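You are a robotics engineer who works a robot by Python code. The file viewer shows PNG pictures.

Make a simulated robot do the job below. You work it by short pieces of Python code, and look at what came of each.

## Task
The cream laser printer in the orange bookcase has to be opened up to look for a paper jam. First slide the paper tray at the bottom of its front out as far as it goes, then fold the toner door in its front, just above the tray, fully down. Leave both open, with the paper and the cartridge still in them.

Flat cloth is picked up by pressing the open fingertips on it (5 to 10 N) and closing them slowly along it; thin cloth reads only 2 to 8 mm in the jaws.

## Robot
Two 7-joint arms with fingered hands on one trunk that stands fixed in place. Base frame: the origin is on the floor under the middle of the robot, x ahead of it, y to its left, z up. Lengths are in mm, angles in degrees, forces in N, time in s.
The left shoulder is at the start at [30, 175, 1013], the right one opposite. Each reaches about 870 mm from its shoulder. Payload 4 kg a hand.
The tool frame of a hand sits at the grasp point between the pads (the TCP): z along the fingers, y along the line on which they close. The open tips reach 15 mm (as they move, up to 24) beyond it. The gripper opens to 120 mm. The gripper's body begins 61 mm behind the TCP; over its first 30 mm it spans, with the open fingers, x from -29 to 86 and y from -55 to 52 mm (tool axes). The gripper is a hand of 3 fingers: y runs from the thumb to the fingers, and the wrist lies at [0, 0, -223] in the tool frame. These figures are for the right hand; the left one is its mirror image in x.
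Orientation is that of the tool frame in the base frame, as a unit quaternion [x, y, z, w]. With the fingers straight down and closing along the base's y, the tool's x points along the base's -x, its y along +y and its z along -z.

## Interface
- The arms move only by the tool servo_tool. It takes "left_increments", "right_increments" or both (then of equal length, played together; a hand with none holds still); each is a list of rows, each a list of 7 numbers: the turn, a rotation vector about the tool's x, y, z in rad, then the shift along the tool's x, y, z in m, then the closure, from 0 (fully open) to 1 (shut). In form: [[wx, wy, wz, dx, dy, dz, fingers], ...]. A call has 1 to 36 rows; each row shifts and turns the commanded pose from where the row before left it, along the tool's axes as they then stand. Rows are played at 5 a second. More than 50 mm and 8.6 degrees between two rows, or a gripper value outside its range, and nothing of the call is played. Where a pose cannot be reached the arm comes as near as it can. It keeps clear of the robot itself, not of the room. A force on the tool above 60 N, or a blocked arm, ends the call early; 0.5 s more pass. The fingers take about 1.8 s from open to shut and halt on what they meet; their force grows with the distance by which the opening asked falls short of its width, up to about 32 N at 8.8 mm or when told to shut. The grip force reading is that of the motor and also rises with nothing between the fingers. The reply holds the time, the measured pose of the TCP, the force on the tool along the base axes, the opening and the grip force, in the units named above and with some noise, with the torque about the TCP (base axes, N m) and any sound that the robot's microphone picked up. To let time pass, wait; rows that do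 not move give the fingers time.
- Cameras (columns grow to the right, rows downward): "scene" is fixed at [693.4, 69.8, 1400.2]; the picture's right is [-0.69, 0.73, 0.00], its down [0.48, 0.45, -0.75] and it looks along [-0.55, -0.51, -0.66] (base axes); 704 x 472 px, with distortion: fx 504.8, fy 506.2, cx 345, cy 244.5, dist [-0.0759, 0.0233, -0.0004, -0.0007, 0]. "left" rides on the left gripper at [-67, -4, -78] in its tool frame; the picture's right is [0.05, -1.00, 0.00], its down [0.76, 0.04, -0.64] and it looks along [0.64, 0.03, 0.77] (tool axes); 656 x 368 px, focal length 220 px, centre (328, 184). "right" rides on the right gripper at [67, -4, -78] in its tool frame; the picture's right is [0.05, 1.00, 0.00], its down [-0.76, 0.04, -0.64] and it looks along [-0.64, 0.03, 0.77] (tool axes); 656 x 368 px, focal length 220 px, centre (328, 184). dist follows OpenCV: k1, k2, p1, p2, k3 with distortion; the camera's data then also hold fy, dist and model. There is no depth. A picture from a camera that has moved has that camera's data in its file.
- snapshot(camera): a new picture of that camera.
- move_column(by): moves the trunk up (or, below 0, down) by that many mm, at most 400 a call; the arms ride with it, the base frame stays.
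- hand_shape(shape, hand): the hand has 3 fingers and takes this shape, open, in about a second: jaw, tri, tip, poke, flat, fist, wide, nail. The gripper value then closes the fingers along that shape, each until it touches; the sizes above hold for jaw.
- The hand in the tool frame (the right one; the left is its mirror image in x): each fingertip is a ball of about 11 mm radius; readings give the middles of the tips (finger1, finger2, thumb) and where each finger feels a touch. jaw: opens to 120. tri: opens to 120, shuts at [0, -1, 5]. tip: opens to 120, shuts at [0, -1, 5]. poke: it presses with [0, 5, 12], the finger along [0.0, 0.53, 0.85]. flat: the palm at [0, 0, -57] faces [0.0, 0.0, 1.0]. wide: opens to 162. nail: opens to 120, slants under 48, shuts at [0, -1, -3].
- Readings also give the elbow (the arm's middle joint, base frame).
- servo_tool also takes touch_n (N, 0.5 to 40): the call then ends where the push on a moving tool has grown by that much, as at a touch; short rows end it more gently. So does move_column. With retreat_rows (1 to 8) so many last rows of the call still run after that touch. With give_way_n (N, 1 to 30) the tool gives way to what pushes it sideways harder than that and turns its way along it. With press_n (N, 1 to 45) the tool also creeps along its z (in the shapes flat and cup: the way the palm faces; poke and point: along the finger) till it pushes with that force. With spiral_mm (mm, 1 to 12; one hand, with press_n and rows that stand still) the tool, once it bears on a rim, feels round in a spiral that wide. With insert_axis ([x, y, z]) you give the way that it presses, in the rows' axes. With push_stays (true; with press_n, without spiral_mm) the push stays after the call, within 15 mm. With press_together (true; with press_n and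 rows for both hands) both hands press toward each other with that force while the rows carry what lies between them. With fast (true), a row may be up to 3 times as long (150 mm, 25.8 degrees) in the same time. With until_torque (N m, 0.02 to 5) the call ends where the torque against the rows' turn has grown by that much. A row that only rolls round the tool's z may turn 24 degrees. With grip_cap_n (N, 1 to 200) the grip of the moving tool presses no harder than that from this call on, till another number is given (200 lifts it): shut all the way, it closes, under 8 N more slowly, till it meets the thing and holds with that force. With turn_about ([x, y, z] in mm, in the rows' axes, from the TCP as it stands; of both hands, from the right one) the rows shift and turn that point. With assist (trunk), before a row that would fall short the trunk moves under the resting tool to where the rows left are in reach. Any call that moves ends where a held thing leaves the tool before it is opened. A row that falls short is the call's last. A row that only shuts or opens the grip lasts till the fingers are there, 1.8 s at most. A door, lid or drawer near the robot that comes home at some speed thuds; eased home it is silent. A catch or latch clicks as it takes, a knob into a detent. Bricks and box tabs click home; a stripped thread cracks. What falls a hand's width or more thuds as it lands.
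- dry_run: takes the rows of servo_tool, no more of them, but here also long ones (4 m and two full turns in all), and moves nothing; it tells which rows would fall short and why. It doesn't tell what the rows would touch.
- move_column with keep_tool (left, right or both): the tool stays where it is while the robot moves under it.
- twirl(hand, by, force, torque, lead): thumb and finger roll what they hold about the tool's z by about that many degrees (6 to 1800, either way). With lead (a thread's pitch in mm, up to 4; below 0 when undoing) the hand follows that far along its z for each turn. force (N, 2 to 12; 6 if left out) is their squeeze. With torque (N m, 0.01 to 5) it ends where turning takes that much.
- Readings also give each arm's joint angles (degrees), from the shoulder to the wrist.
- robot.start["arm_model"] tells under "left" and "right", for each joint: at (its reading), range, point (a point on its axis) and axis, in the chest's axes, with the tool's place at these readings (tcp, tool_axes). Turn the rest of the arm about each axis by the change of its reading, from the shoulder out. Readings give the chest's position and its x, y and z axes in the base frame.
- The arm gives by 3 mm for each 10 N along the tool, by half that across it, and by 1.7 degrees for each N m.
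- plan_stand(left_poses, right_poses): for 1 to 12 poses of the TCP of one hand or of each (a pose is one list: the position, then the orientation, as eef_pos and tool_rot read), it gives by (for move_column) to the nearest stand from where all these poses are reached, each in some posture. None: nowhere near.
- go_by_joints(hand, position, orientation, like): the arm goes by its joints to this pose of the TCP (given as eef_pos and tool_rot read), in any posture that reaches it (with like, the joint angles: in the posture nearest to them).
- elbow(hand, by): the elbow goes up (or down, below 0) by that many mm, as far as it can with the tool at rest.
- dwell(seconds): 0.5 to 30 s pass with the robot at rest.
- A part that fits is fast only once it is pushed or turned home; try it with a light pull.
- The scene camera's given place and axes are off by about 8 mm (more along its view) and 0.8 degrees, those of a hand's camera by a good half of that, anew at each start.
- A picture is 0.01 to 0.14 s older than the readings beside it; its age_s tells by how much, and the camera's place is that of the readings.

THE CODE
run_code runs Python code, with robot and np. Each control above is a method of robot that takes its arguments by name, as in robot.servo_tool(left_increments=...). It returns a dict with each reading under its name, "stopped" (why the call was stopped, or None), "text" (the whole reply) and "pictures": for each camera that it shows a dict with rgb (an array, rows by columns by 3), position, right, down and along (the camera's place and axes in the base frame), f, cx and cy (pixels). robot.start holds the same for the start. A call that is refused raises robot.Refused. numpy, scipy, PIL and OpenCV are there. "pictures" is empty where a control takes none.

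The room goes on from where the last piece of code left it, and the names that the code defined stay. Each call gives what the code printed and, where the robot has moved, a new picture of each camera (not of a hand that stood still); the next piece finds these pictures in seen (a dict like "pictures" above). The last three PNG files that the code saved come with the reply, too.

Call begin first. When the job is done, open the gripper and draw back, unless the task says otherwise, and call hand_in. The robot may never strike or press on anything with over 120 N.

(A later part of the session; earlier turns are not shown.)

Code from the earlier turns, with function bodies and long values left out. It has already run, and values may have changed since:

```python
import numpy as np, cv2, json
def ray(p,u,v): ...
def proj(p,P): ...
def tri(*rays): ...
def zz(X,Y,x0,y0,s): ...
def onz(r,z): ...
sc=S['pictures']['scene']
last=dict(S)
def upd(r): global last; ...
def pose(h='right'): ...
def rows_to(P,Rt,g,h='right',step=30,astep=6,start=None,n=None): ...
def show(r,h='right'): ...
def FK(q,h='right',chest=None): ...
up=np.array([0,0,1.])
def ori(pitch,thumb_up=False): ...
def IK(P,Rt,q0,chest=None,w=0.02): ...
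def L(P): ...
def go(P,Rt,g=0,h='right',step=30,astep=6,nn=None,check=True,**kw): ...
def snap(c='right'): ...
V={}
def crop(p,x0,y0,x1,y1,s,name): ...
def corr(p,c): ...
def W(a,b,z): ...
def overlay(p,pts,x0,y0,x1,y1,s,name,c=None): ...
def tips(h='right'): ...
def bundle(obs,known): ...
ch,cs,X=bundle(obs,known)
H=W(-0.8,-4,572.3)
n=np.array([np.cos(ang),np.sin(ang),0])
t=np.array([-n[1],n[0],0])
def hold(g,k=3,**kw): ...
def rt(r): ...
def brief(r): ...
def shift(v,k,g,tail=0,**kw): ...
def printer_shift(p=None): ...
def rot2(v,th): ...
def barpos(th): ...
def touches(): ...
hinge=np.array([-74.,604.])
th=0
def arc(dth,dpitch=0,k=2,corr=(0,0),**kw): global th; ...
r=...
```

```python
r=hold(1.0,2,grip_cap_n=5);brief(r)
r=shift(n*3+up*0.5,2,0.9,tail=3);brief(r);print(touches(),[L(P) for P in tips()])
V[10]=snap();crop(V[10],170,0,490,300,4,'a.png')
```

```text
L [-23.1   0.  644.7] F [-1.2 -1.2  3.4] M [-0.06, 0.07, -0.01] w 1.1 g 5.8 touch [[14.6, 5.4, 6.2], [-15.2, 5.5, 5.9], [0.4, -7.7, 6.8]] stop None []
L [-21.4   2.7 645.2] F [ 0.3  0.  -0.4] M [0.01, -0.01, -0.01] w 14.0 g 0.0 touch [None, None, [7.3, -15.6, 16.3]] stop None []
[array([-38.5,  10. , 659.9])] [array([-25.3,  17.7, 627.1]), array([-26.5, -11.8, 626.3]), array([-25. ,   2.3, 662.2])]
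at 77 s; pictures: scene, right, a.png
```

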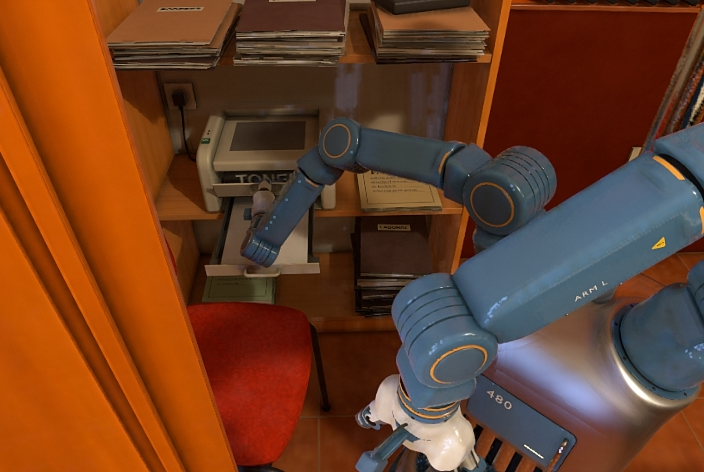

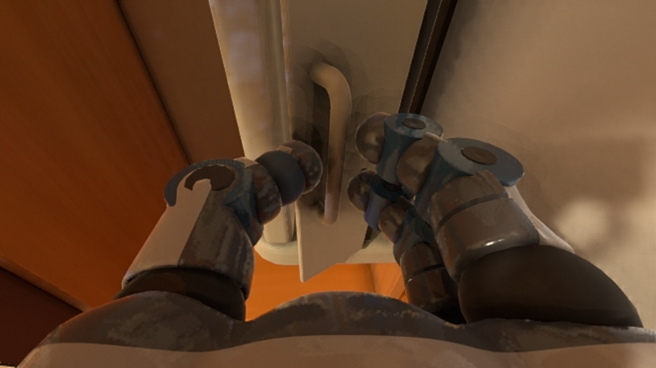

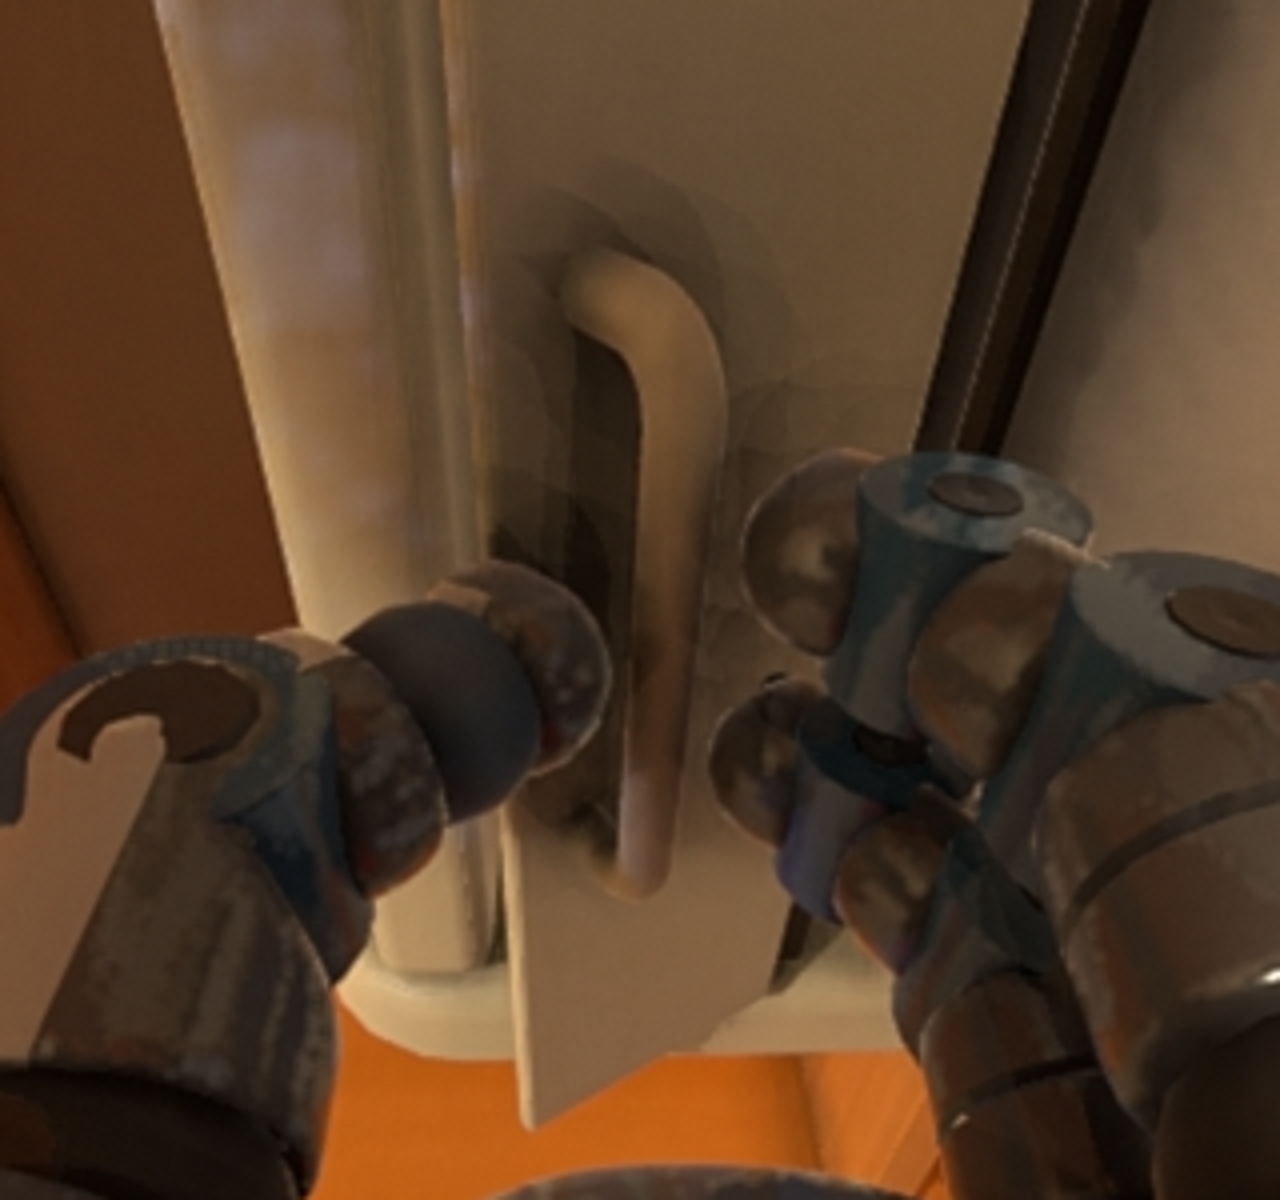

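```python
r=shift(n*5,4,0.9,tail=4);brief(r);print(touches() if 'right_touch' in r else None)
r=upd(robot.dwell(seconds=1.5));brief(r)
V[11]=snap();crop(V[11],170,0,490,300,4,'a.png')
```

```text
L [-17.6   1.4 645.3] F [0.2 0.3 0.1] M [0.0, 0.03, -0.04] w 11.8 g 0.1 touch None stop None []
None
L [-17.6   1.4 645.3] F [-0.2 -0.2  0. ] M [0.01, 0.03, 0.0] w 11.8 g 0.0 touch None stop None []
at 80 s; pictures: scene, right, a.png
```

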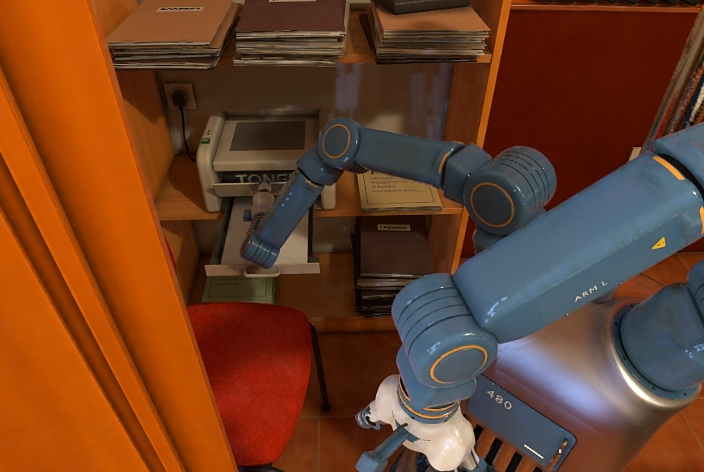

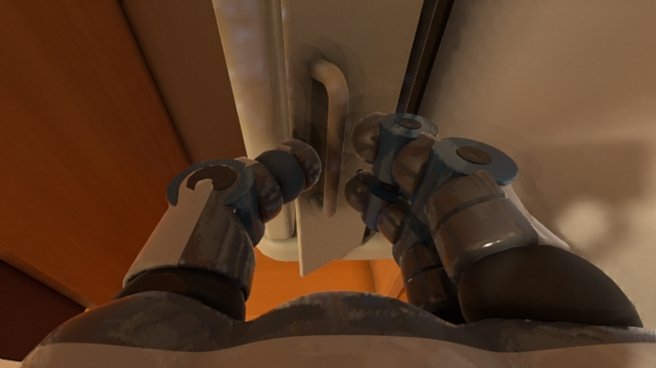

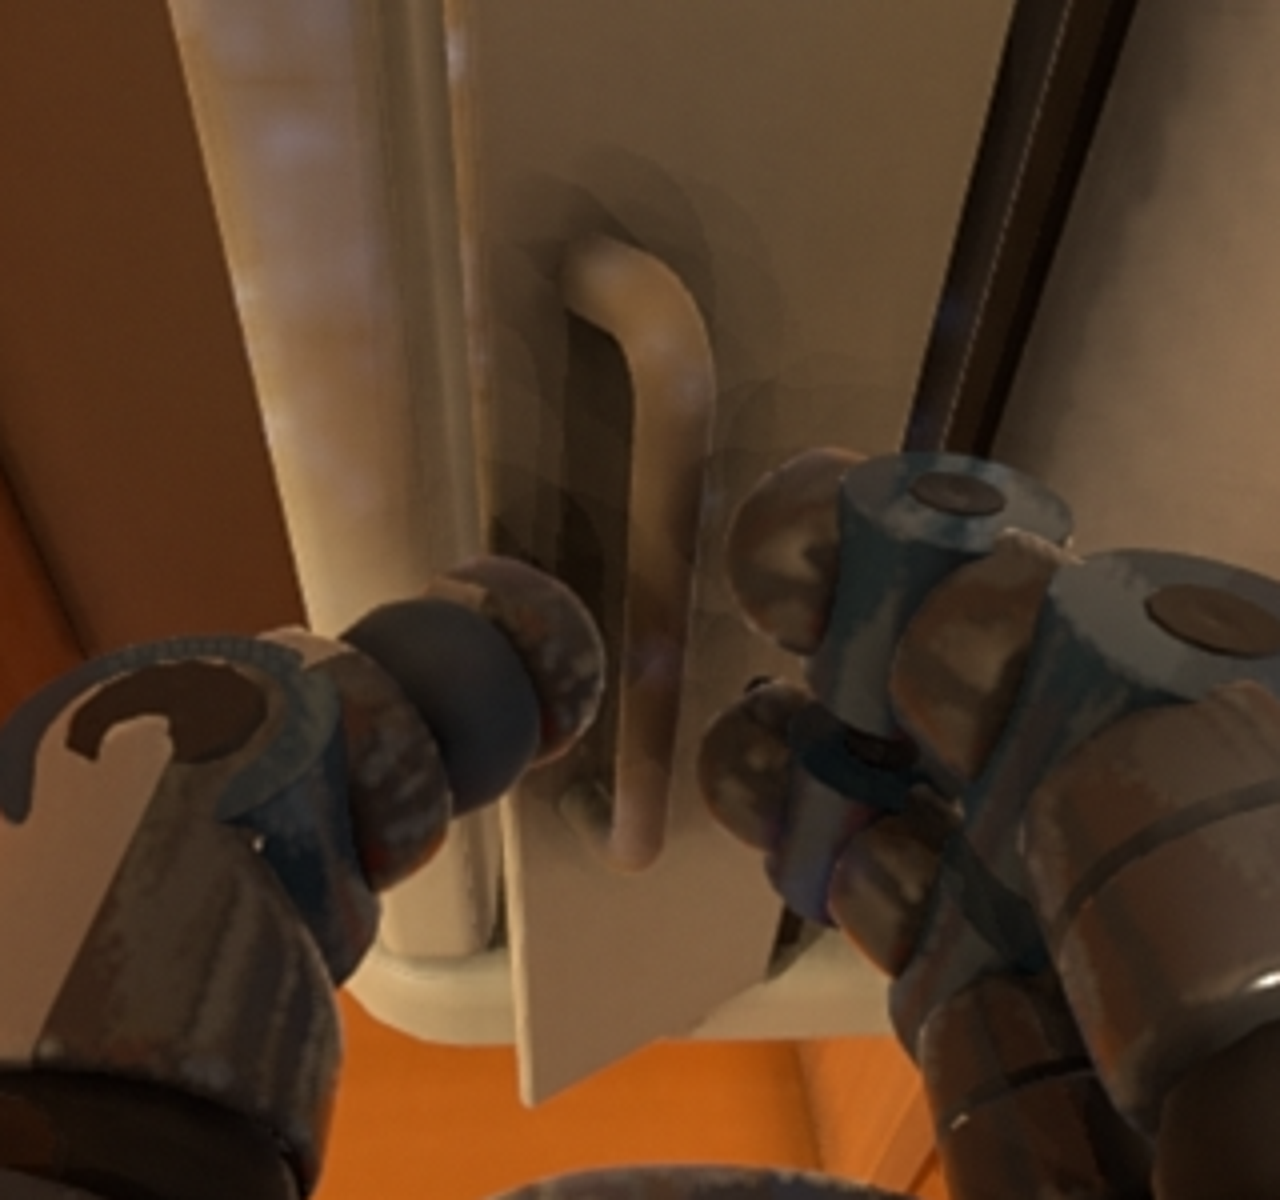

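```python
r=shift(n*30+up*3,4,0.9);brief(r)
r=go(W(25,0,730),ori(45,True),0.9,step=15,astep=4);brief(r);print(r['right_joint angles'])
upd(robot.dwell(seconds=0.5));V[12]=snap();crop(V[12],170,0,490,300,4,'a.png')
r=upd(robot.hand_shape(shape='poke',hand='right'));rt(r)
```

```text
L [ 15.5   1.5 649. ] F [-0.3 -0.8  0. ] M [0.0, -0.02, 0.01] w 11.7 g 0.2 touch None stop None []
L [ 22.4   0.4 728.5] F [ 0.5  0.3 -0.2] M [-0.01, -0.01, -0.01] w 11.7 g 0.0 touch None stop None []
[-69.9, -51.3, -115.4, 91.8, -111.3, 79.6, -56.4]
time: 86.1
right_eef_pos: [83.5, -754.0, 728.6]
right_tool_rot: [0.347, 0.856, -0.354, -0.146]
right_force: [-0.6, 0.7, -0.1]
right_moment: [-0.02, -0.01, -0.03]
right_gripper_width: 0.2
right_grasp_force: 0.0
right_shape: poke
right_fingertips: [[15.1, 25.1, -16.6], [-14.7, 25.1, -15.8], [-0.4, 1.2, 0.6]]
right_joint angles: [-69.9, -51.3, -115.4, 91.9, -111.3, 79.7, -56.3]
right_elbow: [-32.4, -491.1, 1035.1]
  L [ 22.5   0.6 728.6] F(n,t,z) [ 0.1  0.9 -0.1]
at 86 s; pictures: scene, right, a.png
```

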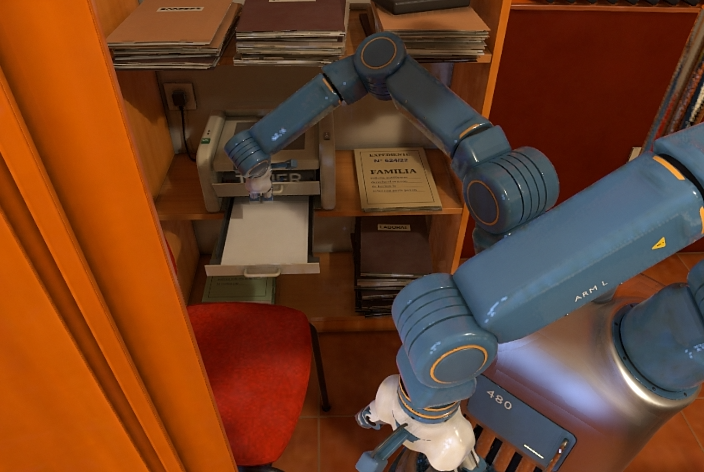

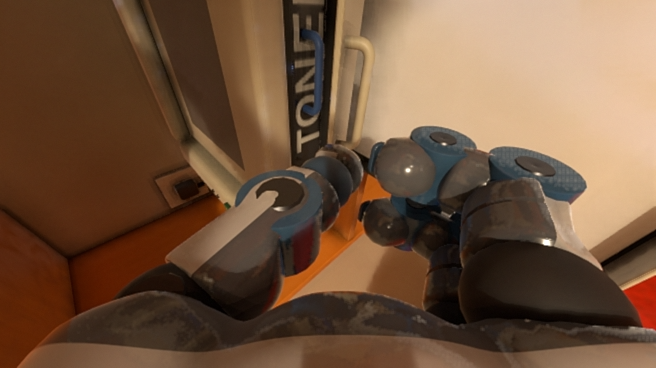

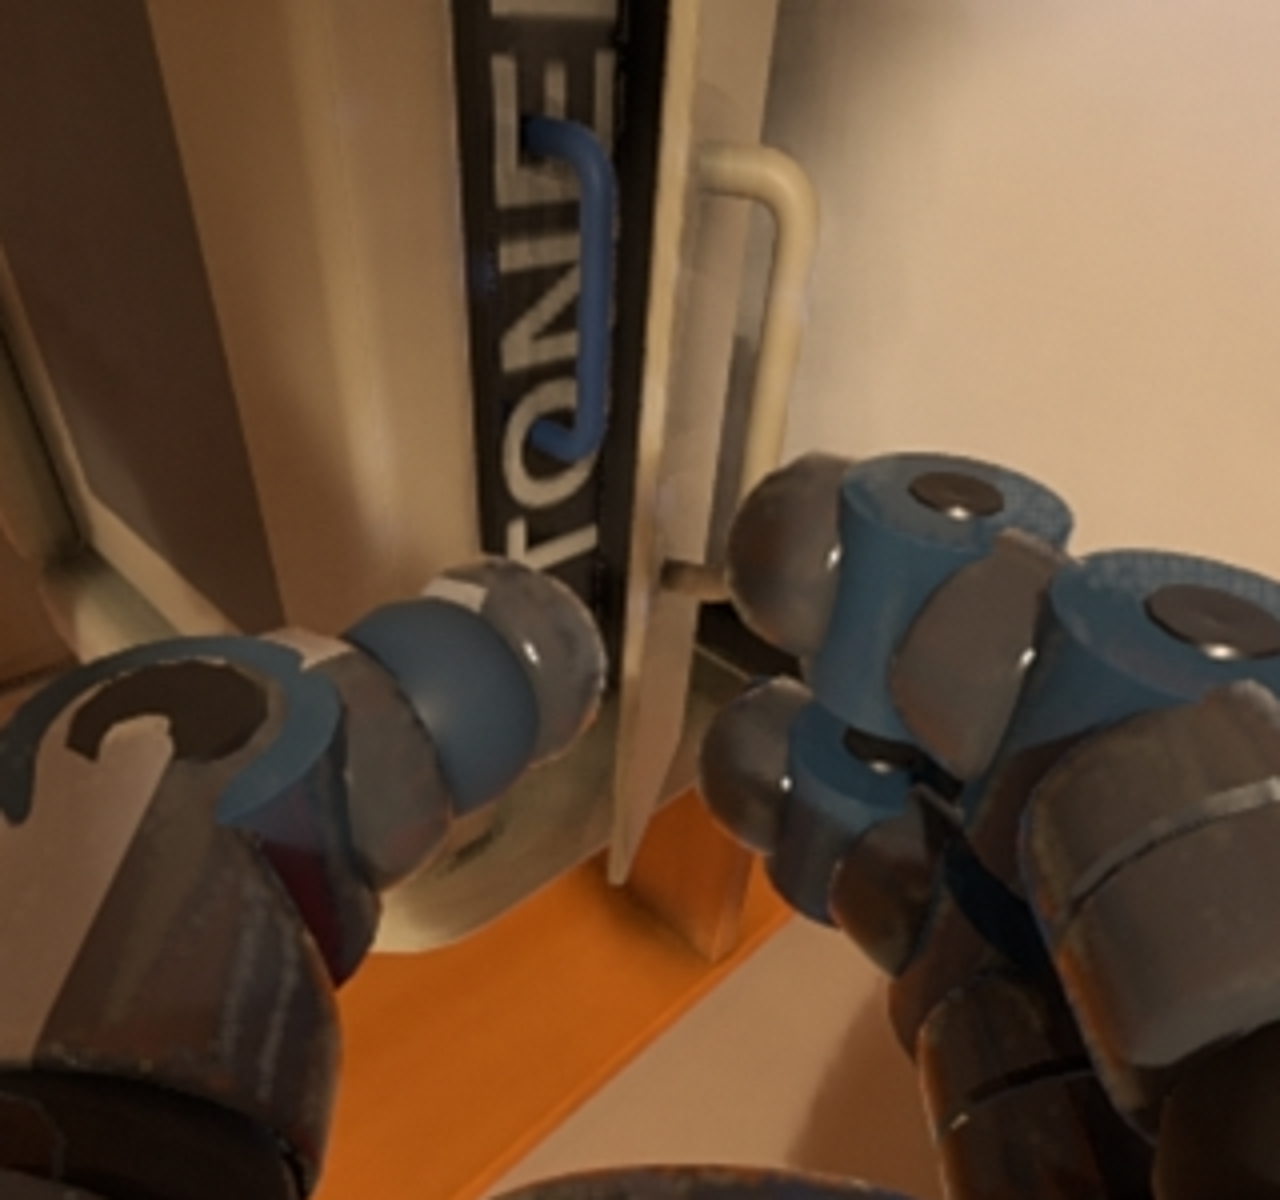

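```python
c11,c12=corr(V[11],ch),corr(V[12],ch)
for nm,a,b in [('doorTL',(532,1105),(622,883)),('hR',(585,268),(706,167)),('hL',(585,812),(670,578))]:
    P,e=tri(ray(c11,*zz(*a,170,0,4)),ray(c12,*zz(*b,170,0,4)));print(nm,L(P),e)
def onn(r,a):
    o,d=r;s=(a-(o-H)@n)/(d@n);return o+d*s
def ont(r,a):
    o,d=r;s=(a-(o-H)@t)/(d@t);return o+d*s
c7,c8=corr(V[7],ch),corr(V[8],ch)
print('cover BL',L(tri(ray(c8,*zz(520,918,170,0,4)),ray(corr(V[1],ch),*zz(548,835,150,0,5)),ray(c11,*zz(485,950,170,0,4)))[0]))
print('cover TL',L(tri(ray(c8,*zz(445,928,170,0,4)),ray(corr(V[1],ch),*zz(480,853,150,0,5)),ray(c7,*zz(425,820,170,0,4)))[0]))
print('cart handle',L(ont(ray(c12,*zz(597,175,170,0,4)),33)),L(ont(ray(c12,*zz(588,440,170,0,4)),-33)))
scc=corr(sc,cs)
print('upper shelf',L(onn(ray(scc,225,67),-50)),L(onn(ray(scc,355,63),-50)))
Rp=ori(58,True)
P0=W(-52,0,700)
rows=rows_to(P0,Rp,0);rows+=rows_to(W(-50,0,665),Rp,0,start=(P0,Rp));rows+=rows_to(W(-15,0,605),Rp,0,start=(W(-50,0,665),Rp))
print(robot.dry_run(right_increments=rows)['text'])
q,e,ea=IK(P0,Rp,np.array(last['right_joint angles']));print(q,[L(p) for p in FK(q)[0]])
```

```text
doorTL [ -40.5 -140.5  665.6] [0.5, 0.5]
hR [-42.1  38.9 654.4] [0.3, 0.3]
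hL [-42.1 -43.1 653.8] [0.7, 0.7]
cover BL [ -84.6 -139.7  681.4]
cover TL [ -80.1 -133.7  703. ]
cart handle [-73.6  33.  650.3] [-97.  -33.  629.4]
upper shelf [-50.  -58.5 966.1] [-50.  227.5 967.5]
every row is in reach
right fingertips at the last pose, as now bent (base frame): [[69.0, -750.0, 606.0], [91.0, -771.0, 606.0], [60.0, -781.0, 604.0]]
[ -65.4  -58.9 -110.6   72.9 -102.2   69.7  -79.1] [array([440. , 481.5, 789.6]), array([400.7, 443.3, 939.9]), array([310.9, 405.5, 961.7]), array([110. , 287. , 995.5]), array([ 73.1, 192.4, 969.8]), array([ 66. ,   0. , 888.8]), array([ 28.9,   0. , 829.4]), array([-52.,   0., 700.])]
at 86 s; pictures: scene
```

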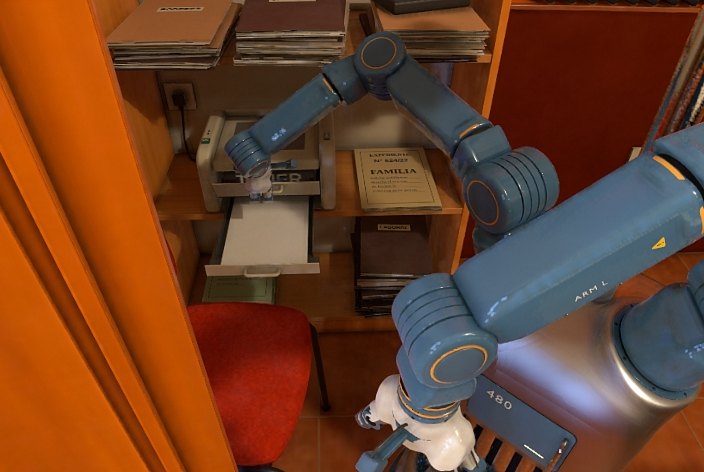

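```python
r=go(W(-25,0,715),Rp,0,step=15,astep=4);brief(r)
r=go(W(-52,0,692),Rp,0,step=5,touch_n=3);brief(r);print([L(P) for P in tips()])
upd(robot.dwell(seconds=0.5));V[13]=snap();crop(V[13],170,0,490,300,4,'a.png')
```

```text
L [-23.1  -1.9 715.4] F [0.5 0.5 0.6] M [-0.01, -0.01, 0.0] w 0.2 g 0.0 touch None stop None []
L [-50.7   0.2 691.2] F [-0.5 -0.2 -0.5] M [0.02, 0.01, 0.0] w 0.2 g 0.0 touch None stop None []
[array([-18. ,  15.3, 690.8]), array([-18.9, -15. , 691.1]), array([-51. ,   0.5, 690.8])]
at 91 s; pictures: scene, right, a.png
```

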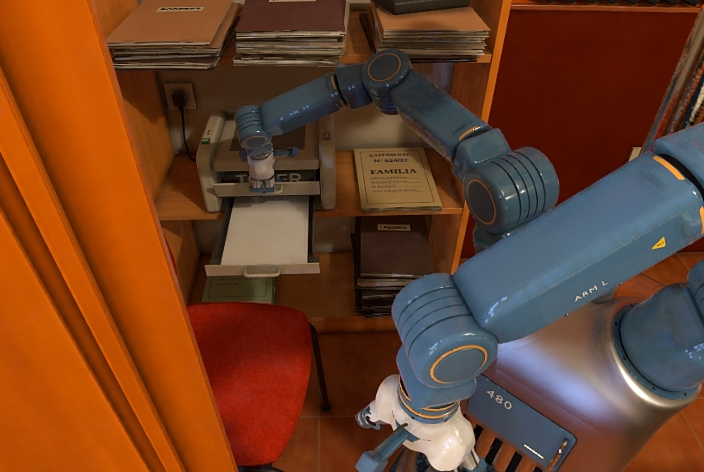

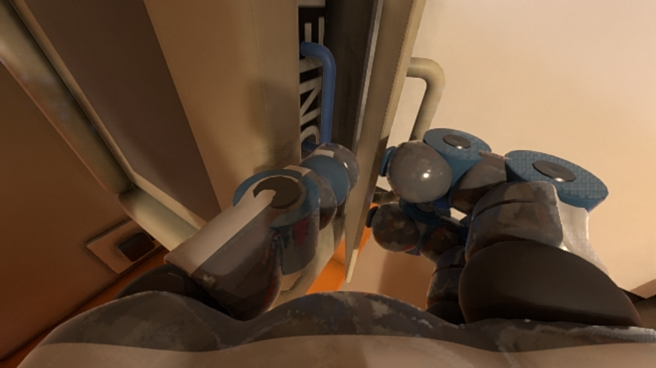

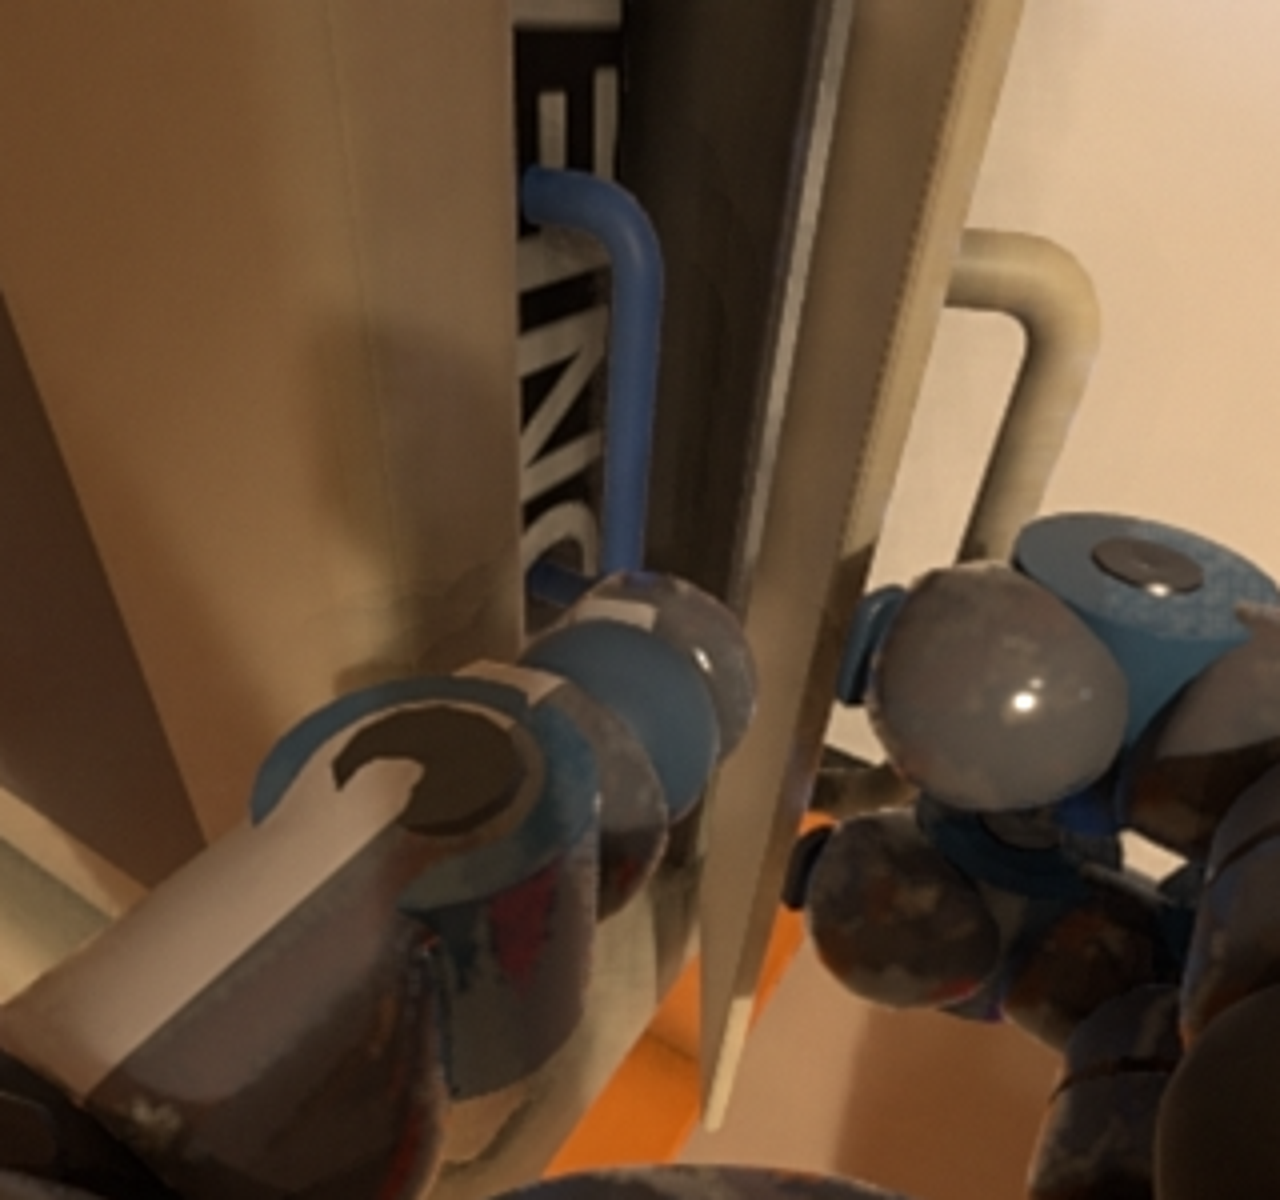

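```python
def to2(a,z,k,**kw):
    cur=L(pose()[0]);return shift(n*(a-cur[0])+up*(z-cur[2])-t*cur[1]*0.5,k,0,**kw)
def st(r):
    brief(r)
    if r.get('right_touch'): print('    touch L',touches())
r=to2(-55,683,3,touch_n=4);st(r)
r=to2(-54.5,667,6,touch_n=4);st(r)
def tp(th,rho,off=-14): return hinge+rot2((off,rho),th)
if not r['stopped']:
    for th_,rho in [(33,64),(39,63),(45,62)]:
        p=tp(th_,rho);r=to2(p[0],p[1],3,touch_n=6);print(th_,p,end=' ');st(r)
        if r['stopped'] or np.linalg.norm(r['right_force'])>7: break
V[14]=snap();crop(V[14],170,0,490,300,4,'a.png')
```

```text
L [-55.4  -1.4 684.5] F [-0.4 -0.3  0.2] M [0.01, -0.02, -0.04] w 0.2 g 0.0 touch None stop None []
L [-56.9   0.9 666.9] F [-0.3  0.1  0.2] M [-0.01, 0.0, 0.01] w 0.2 g 0.0 touch None stop None []
33 [-50.9 665.3] L [-49.6  -0.3 663.7] F [-1.   0.2 -0.1] M [-0.02, -0.01, -0.02] w 0.2 g 0.1 touch [None, None, [0.2, 10.6, 2.2]] stop None []
    touch L [array([-41.7,  -0.1, 656.2])]
39 [-45.2 661.8] L [-43.5   0.5 662.7] F [-0.3  0.6 -0.1] M [0.02, 0.01, 0.02] w 0.2 g 0.0 touch None stop None []
45 [-40.1 657.7] L [-41.7  -0.8 657.5] F [0.1 0.1 0. ] M [0.01, 0.02, -0.02] w 0.2 g 0.1 touch [None, None, [-0.6, 10.3, 4.5]] stop None []
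    touch L [array([-35.4,  -1.4, 648.2])]
at 97 s; pictures: scene, right, a.png
```

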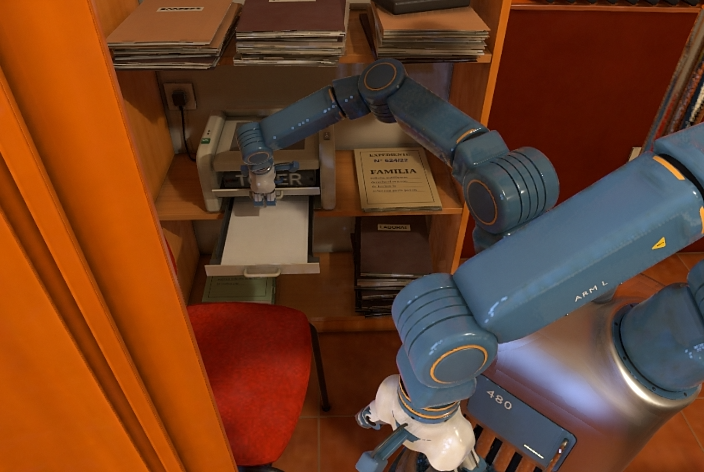

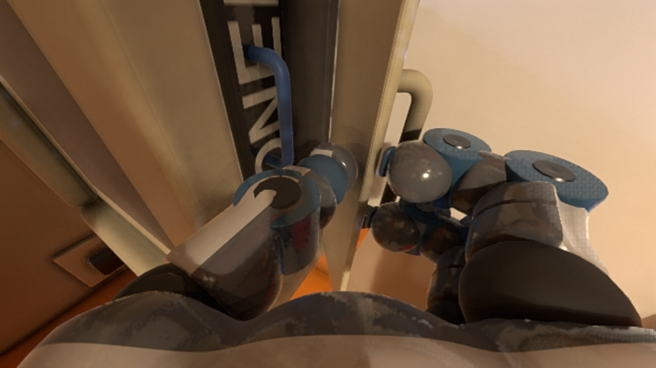

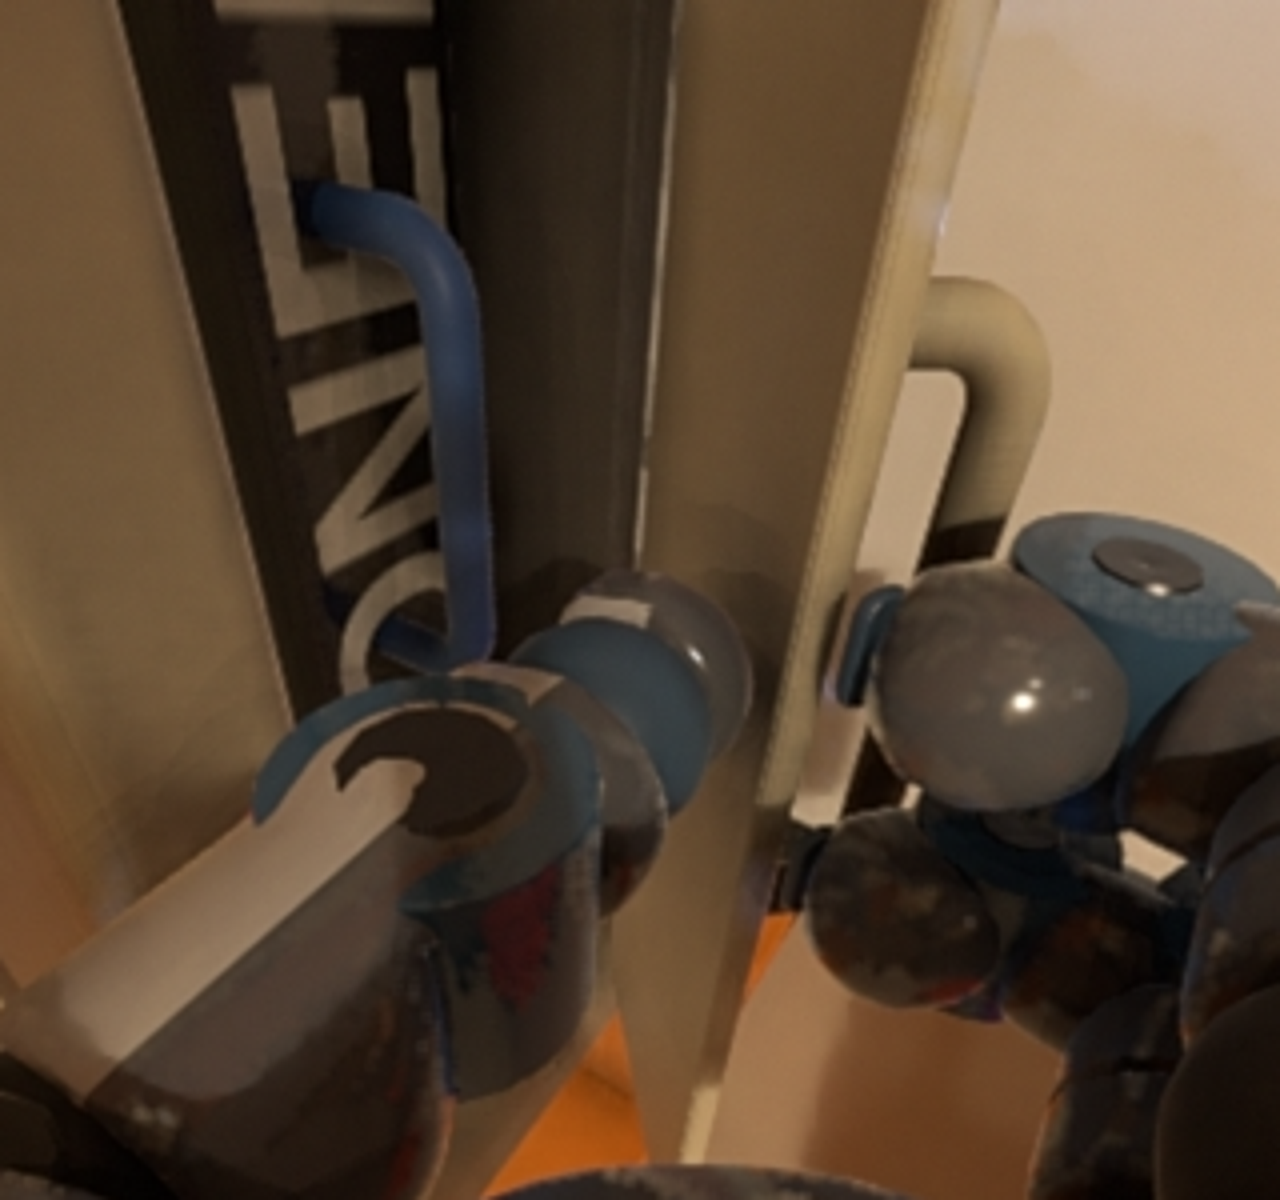

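```python
for th_,rho in [(53,61),(61,60),(69,59),(76,58),(82,58)]:
    p=tp(th_,rho);r=to2(p[0],p[1],4,touch_n=3);print(th_,p,end=' ');st(r)
    if r['stopped'] or np.linalg.norm(r['right_force'])>4: break
V[15]=snap();crop(V[15],170,0,490,300,4,'a.png')
```

```text
53 [-33.7 651.9] L [-33.3   0.4 651.4] F [-0.3  0.6  0.3] M [0.0, -0.02, 0.0] w 0.2 g 0.0 touch [None, None, [0.3, 8.7, 6.3]] stop None []
    touch L [array([-29.3,   0.7, 641.4])]
61 [-28.3 645.3] L [-26.9  -0.2 646.4] F [0.4 0.8 0.9] M [0.0, 0.01, -0.01] w 0.2 g 0.1 touch None stop None []
69 [-23.9 638.2] L [-26.1   0.9 637.9] F [ 0.7 -0.3 -0.2] M [0.02, 0.01, -0.01] w 0.2 g 0.0 touch [None, None, [-0.8, 7.3, 9.5]] stop None []
    touch L [array([-24.9,   0.1, 626. ])]
76 [-21.1 631.6] L [-24.1   0.  635.5] F [-1.7  0.6  2. ] M [-0.02, 0.02, -0.01] w 0.2 g 0.0 touch [None, None, [-0.5, 6.7, 8.8]] stop stopped in row 4 (right hand): the force on the tool changed by as much as was asked; the commanded pose now lies on the row's line, as far along as the tool got ["stopped in row 4 (right hand): the force on the tool changed by as much as was asked; the commanded pose now lies on the row's line, as far along as the tool got"]
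    touch L [array([-23.1,  -0.5, 624.5])]
at 102 s; pictures: scene, right, a.png
```

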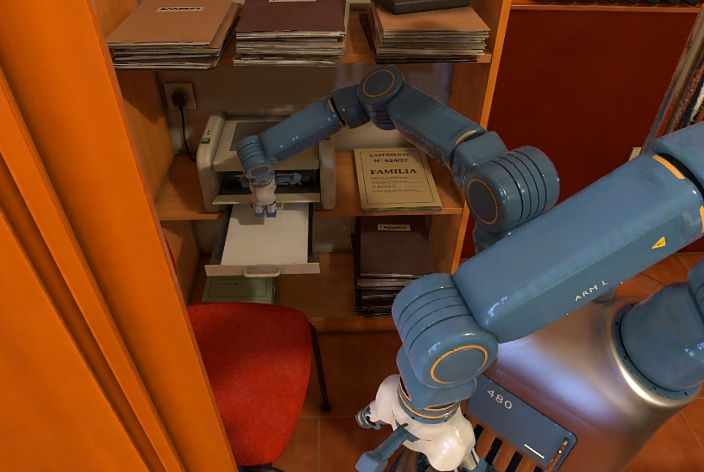

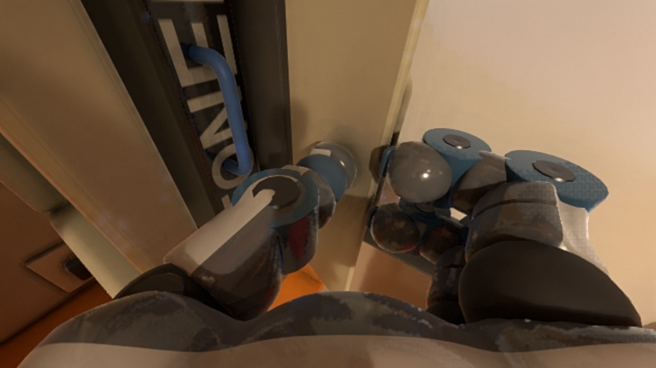

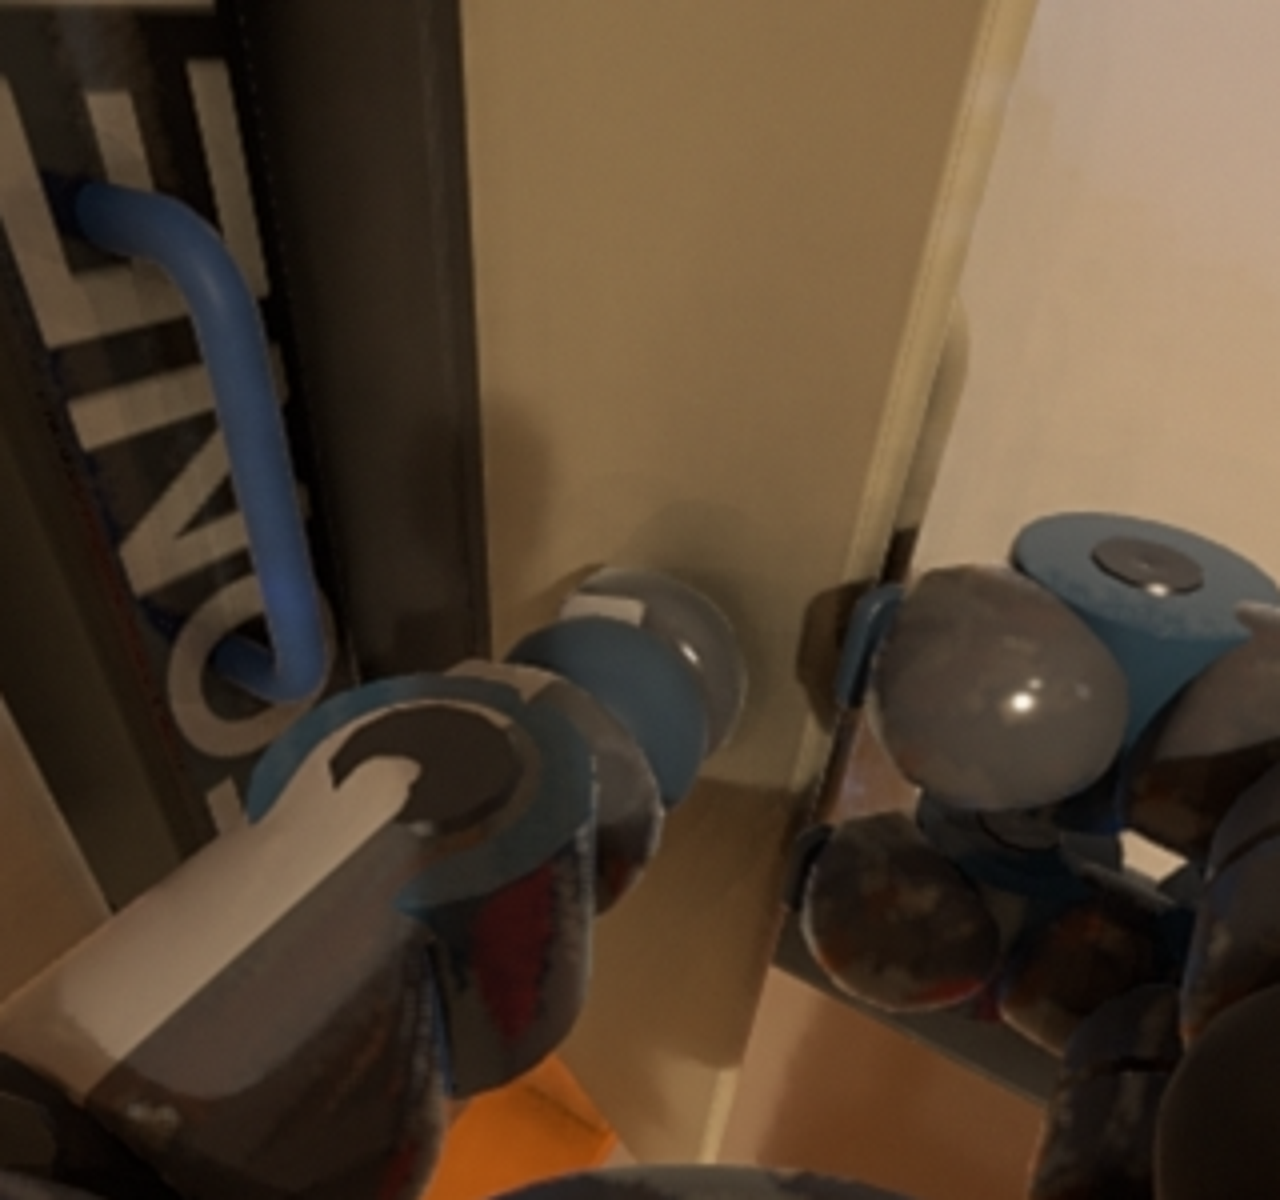

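```python
dirv=n*0.1-up*0.99
for i in range(7):
    r=shift(dirv*1.5,1,0,tail=3);st(r);print('   tip',L(tips()[2]))
    if np.linalg.norm(r['right_mean force'])>6.5: break
V[16]=snap();crop(V[16],170,0,490,300,4,'a.png')
```

```text
L [-23.4  -1.  635.4] F [-1.5  0.1  4.3] M [-0.04, 0.02, 0.01] w 0.2 g 0.1 touch [None, None, [0.2, 5.9, 8.2]] stop None []
    touch L [array([-22.7,  -0.8, 625.3])]
   tip [-25.6  -1.1 634.4]
L [-23.2  -0.6 635. ] F [-2.6 -1.   4.5] M [-0.04, -0.03, -0.03] w 0.2 g 0.1 touch [None, None, [-0.5, 6.4, 8.1]] stop None []
    touch L [array([-22.1,  -1.1, 624.7])]
   tip [-26.1  -0.4 634.1]
L [-24.1  -0.1 635. ] F [-3.2 -0.2  7.2] M [-0.04, 0.01, 0.0] w 0.2 g 0.0 touch [None, None, [-0.7, 7.9, 6.9]] stop None []
    touch L [array([-21.1,  -0.8, 625. ])]
   tip [-26.6   0.6 633.8]
at 105 s; pictures: scene, a.png
```

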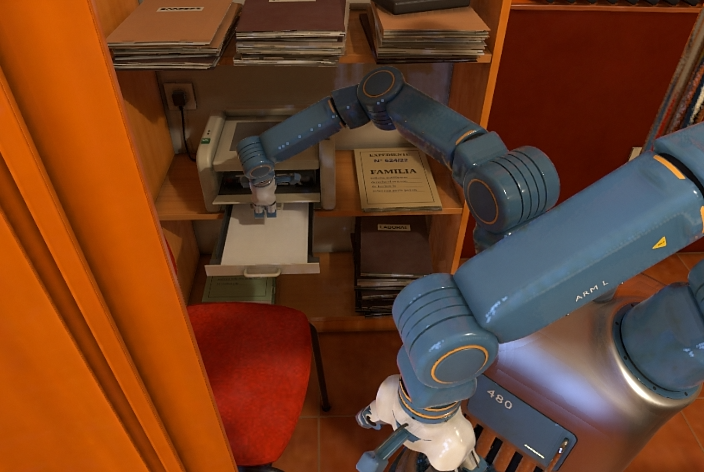

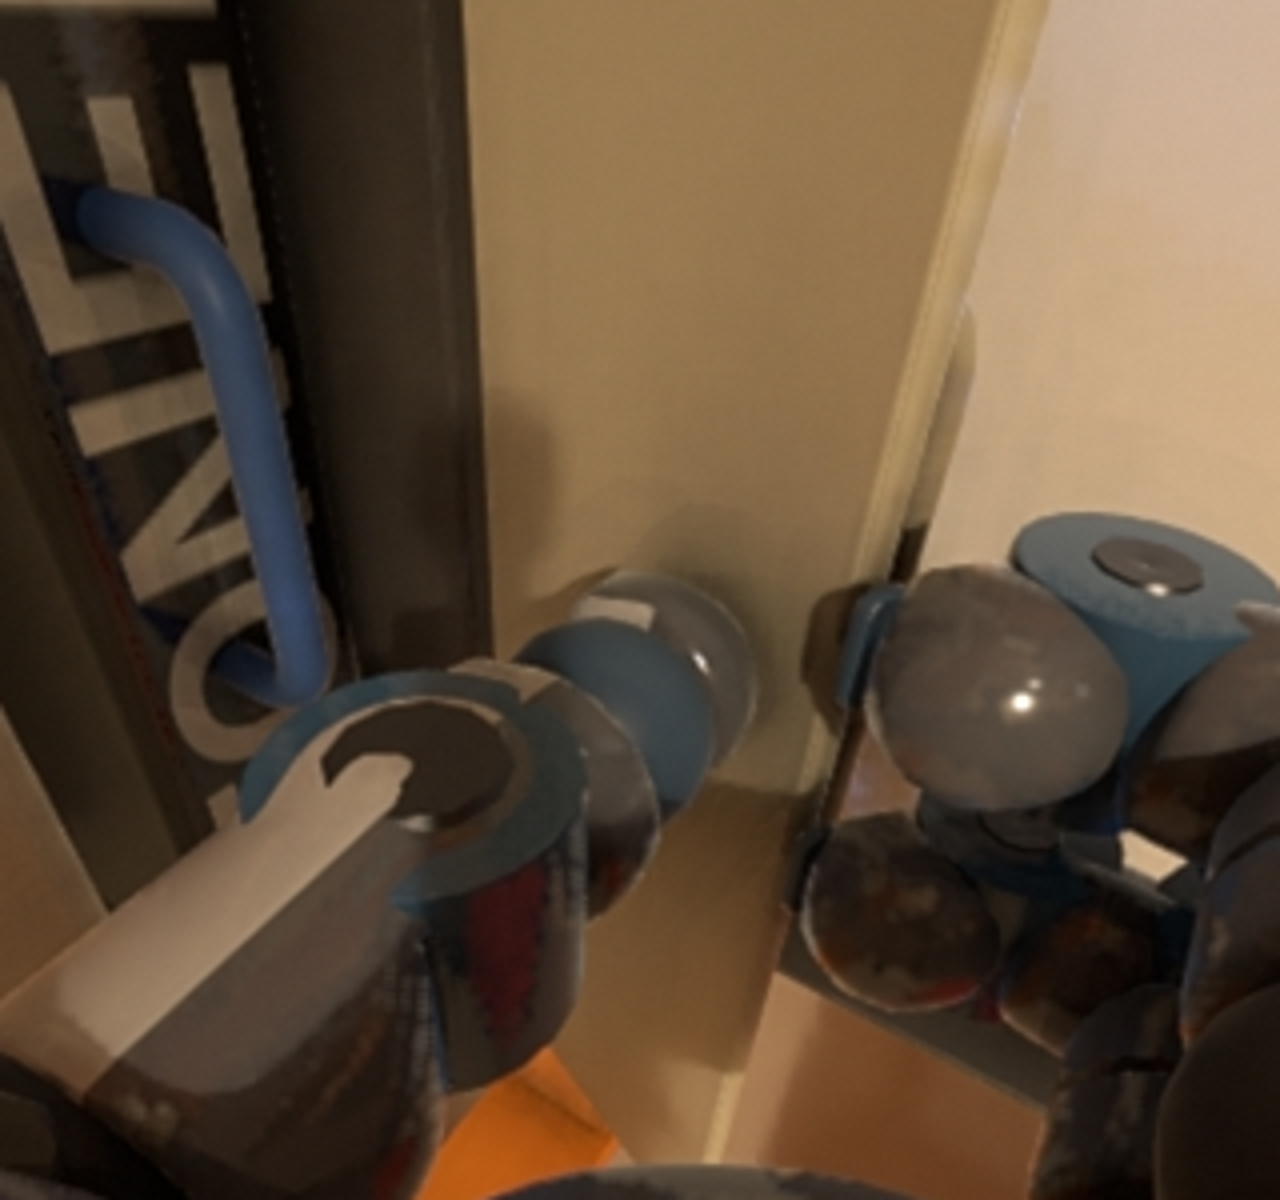

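```python
r=shift(up*20-n*2,5,0);st(r)
r=go(W(30,0,700),ori(45,True),0,step=15,astep=4);st(r)
r=upd(robot.hand_shape(shape='jaw',hand='right'))
r=hold(0.6,5)
r=go(W(60,0,705),ori(35,True),0.6,step=15,astep=4);st(r)
upd(robot.dwell(seconds=0.5));V[17]=snap();crop(V[17],170,0,490,300,4,'a.png')
r=go(W(70,50,662),ori(12,True),0.6,step=15,astep=4);st(r)
upd(robot.dwell(seconds=0.5));V[18]=snap();crop(V[18],170,0,490,300,4,'b.png')
```

```text
L [-24.4  -0.4 650.9] F [ 0.9 -0.2  0.3] M [-0.02, -0.03, -0.02] w 0.2 g 0.1 touch None stop None []
L [ 31.    3.4 701.7] F [0.4 0.6 0. ] M [0.01, 0.0, 0.02] w 0.2 g 0.1 touch None stop None []
L [ 60.5   2.4 708. ] F [ 0.3 -0.6  0. ] M [-0.01, -0.01, 0.0] w 48.2 g 0.1 touch None stop None []
L [ 68.5  48.1 658.7] F [ 0.3 -0.1  0.4] M [0.01, -0.03, -0.01] w 48.2 g 0.0 touch None stop None []
at 115 s; pictures: scene, right, a.png, b.png
```

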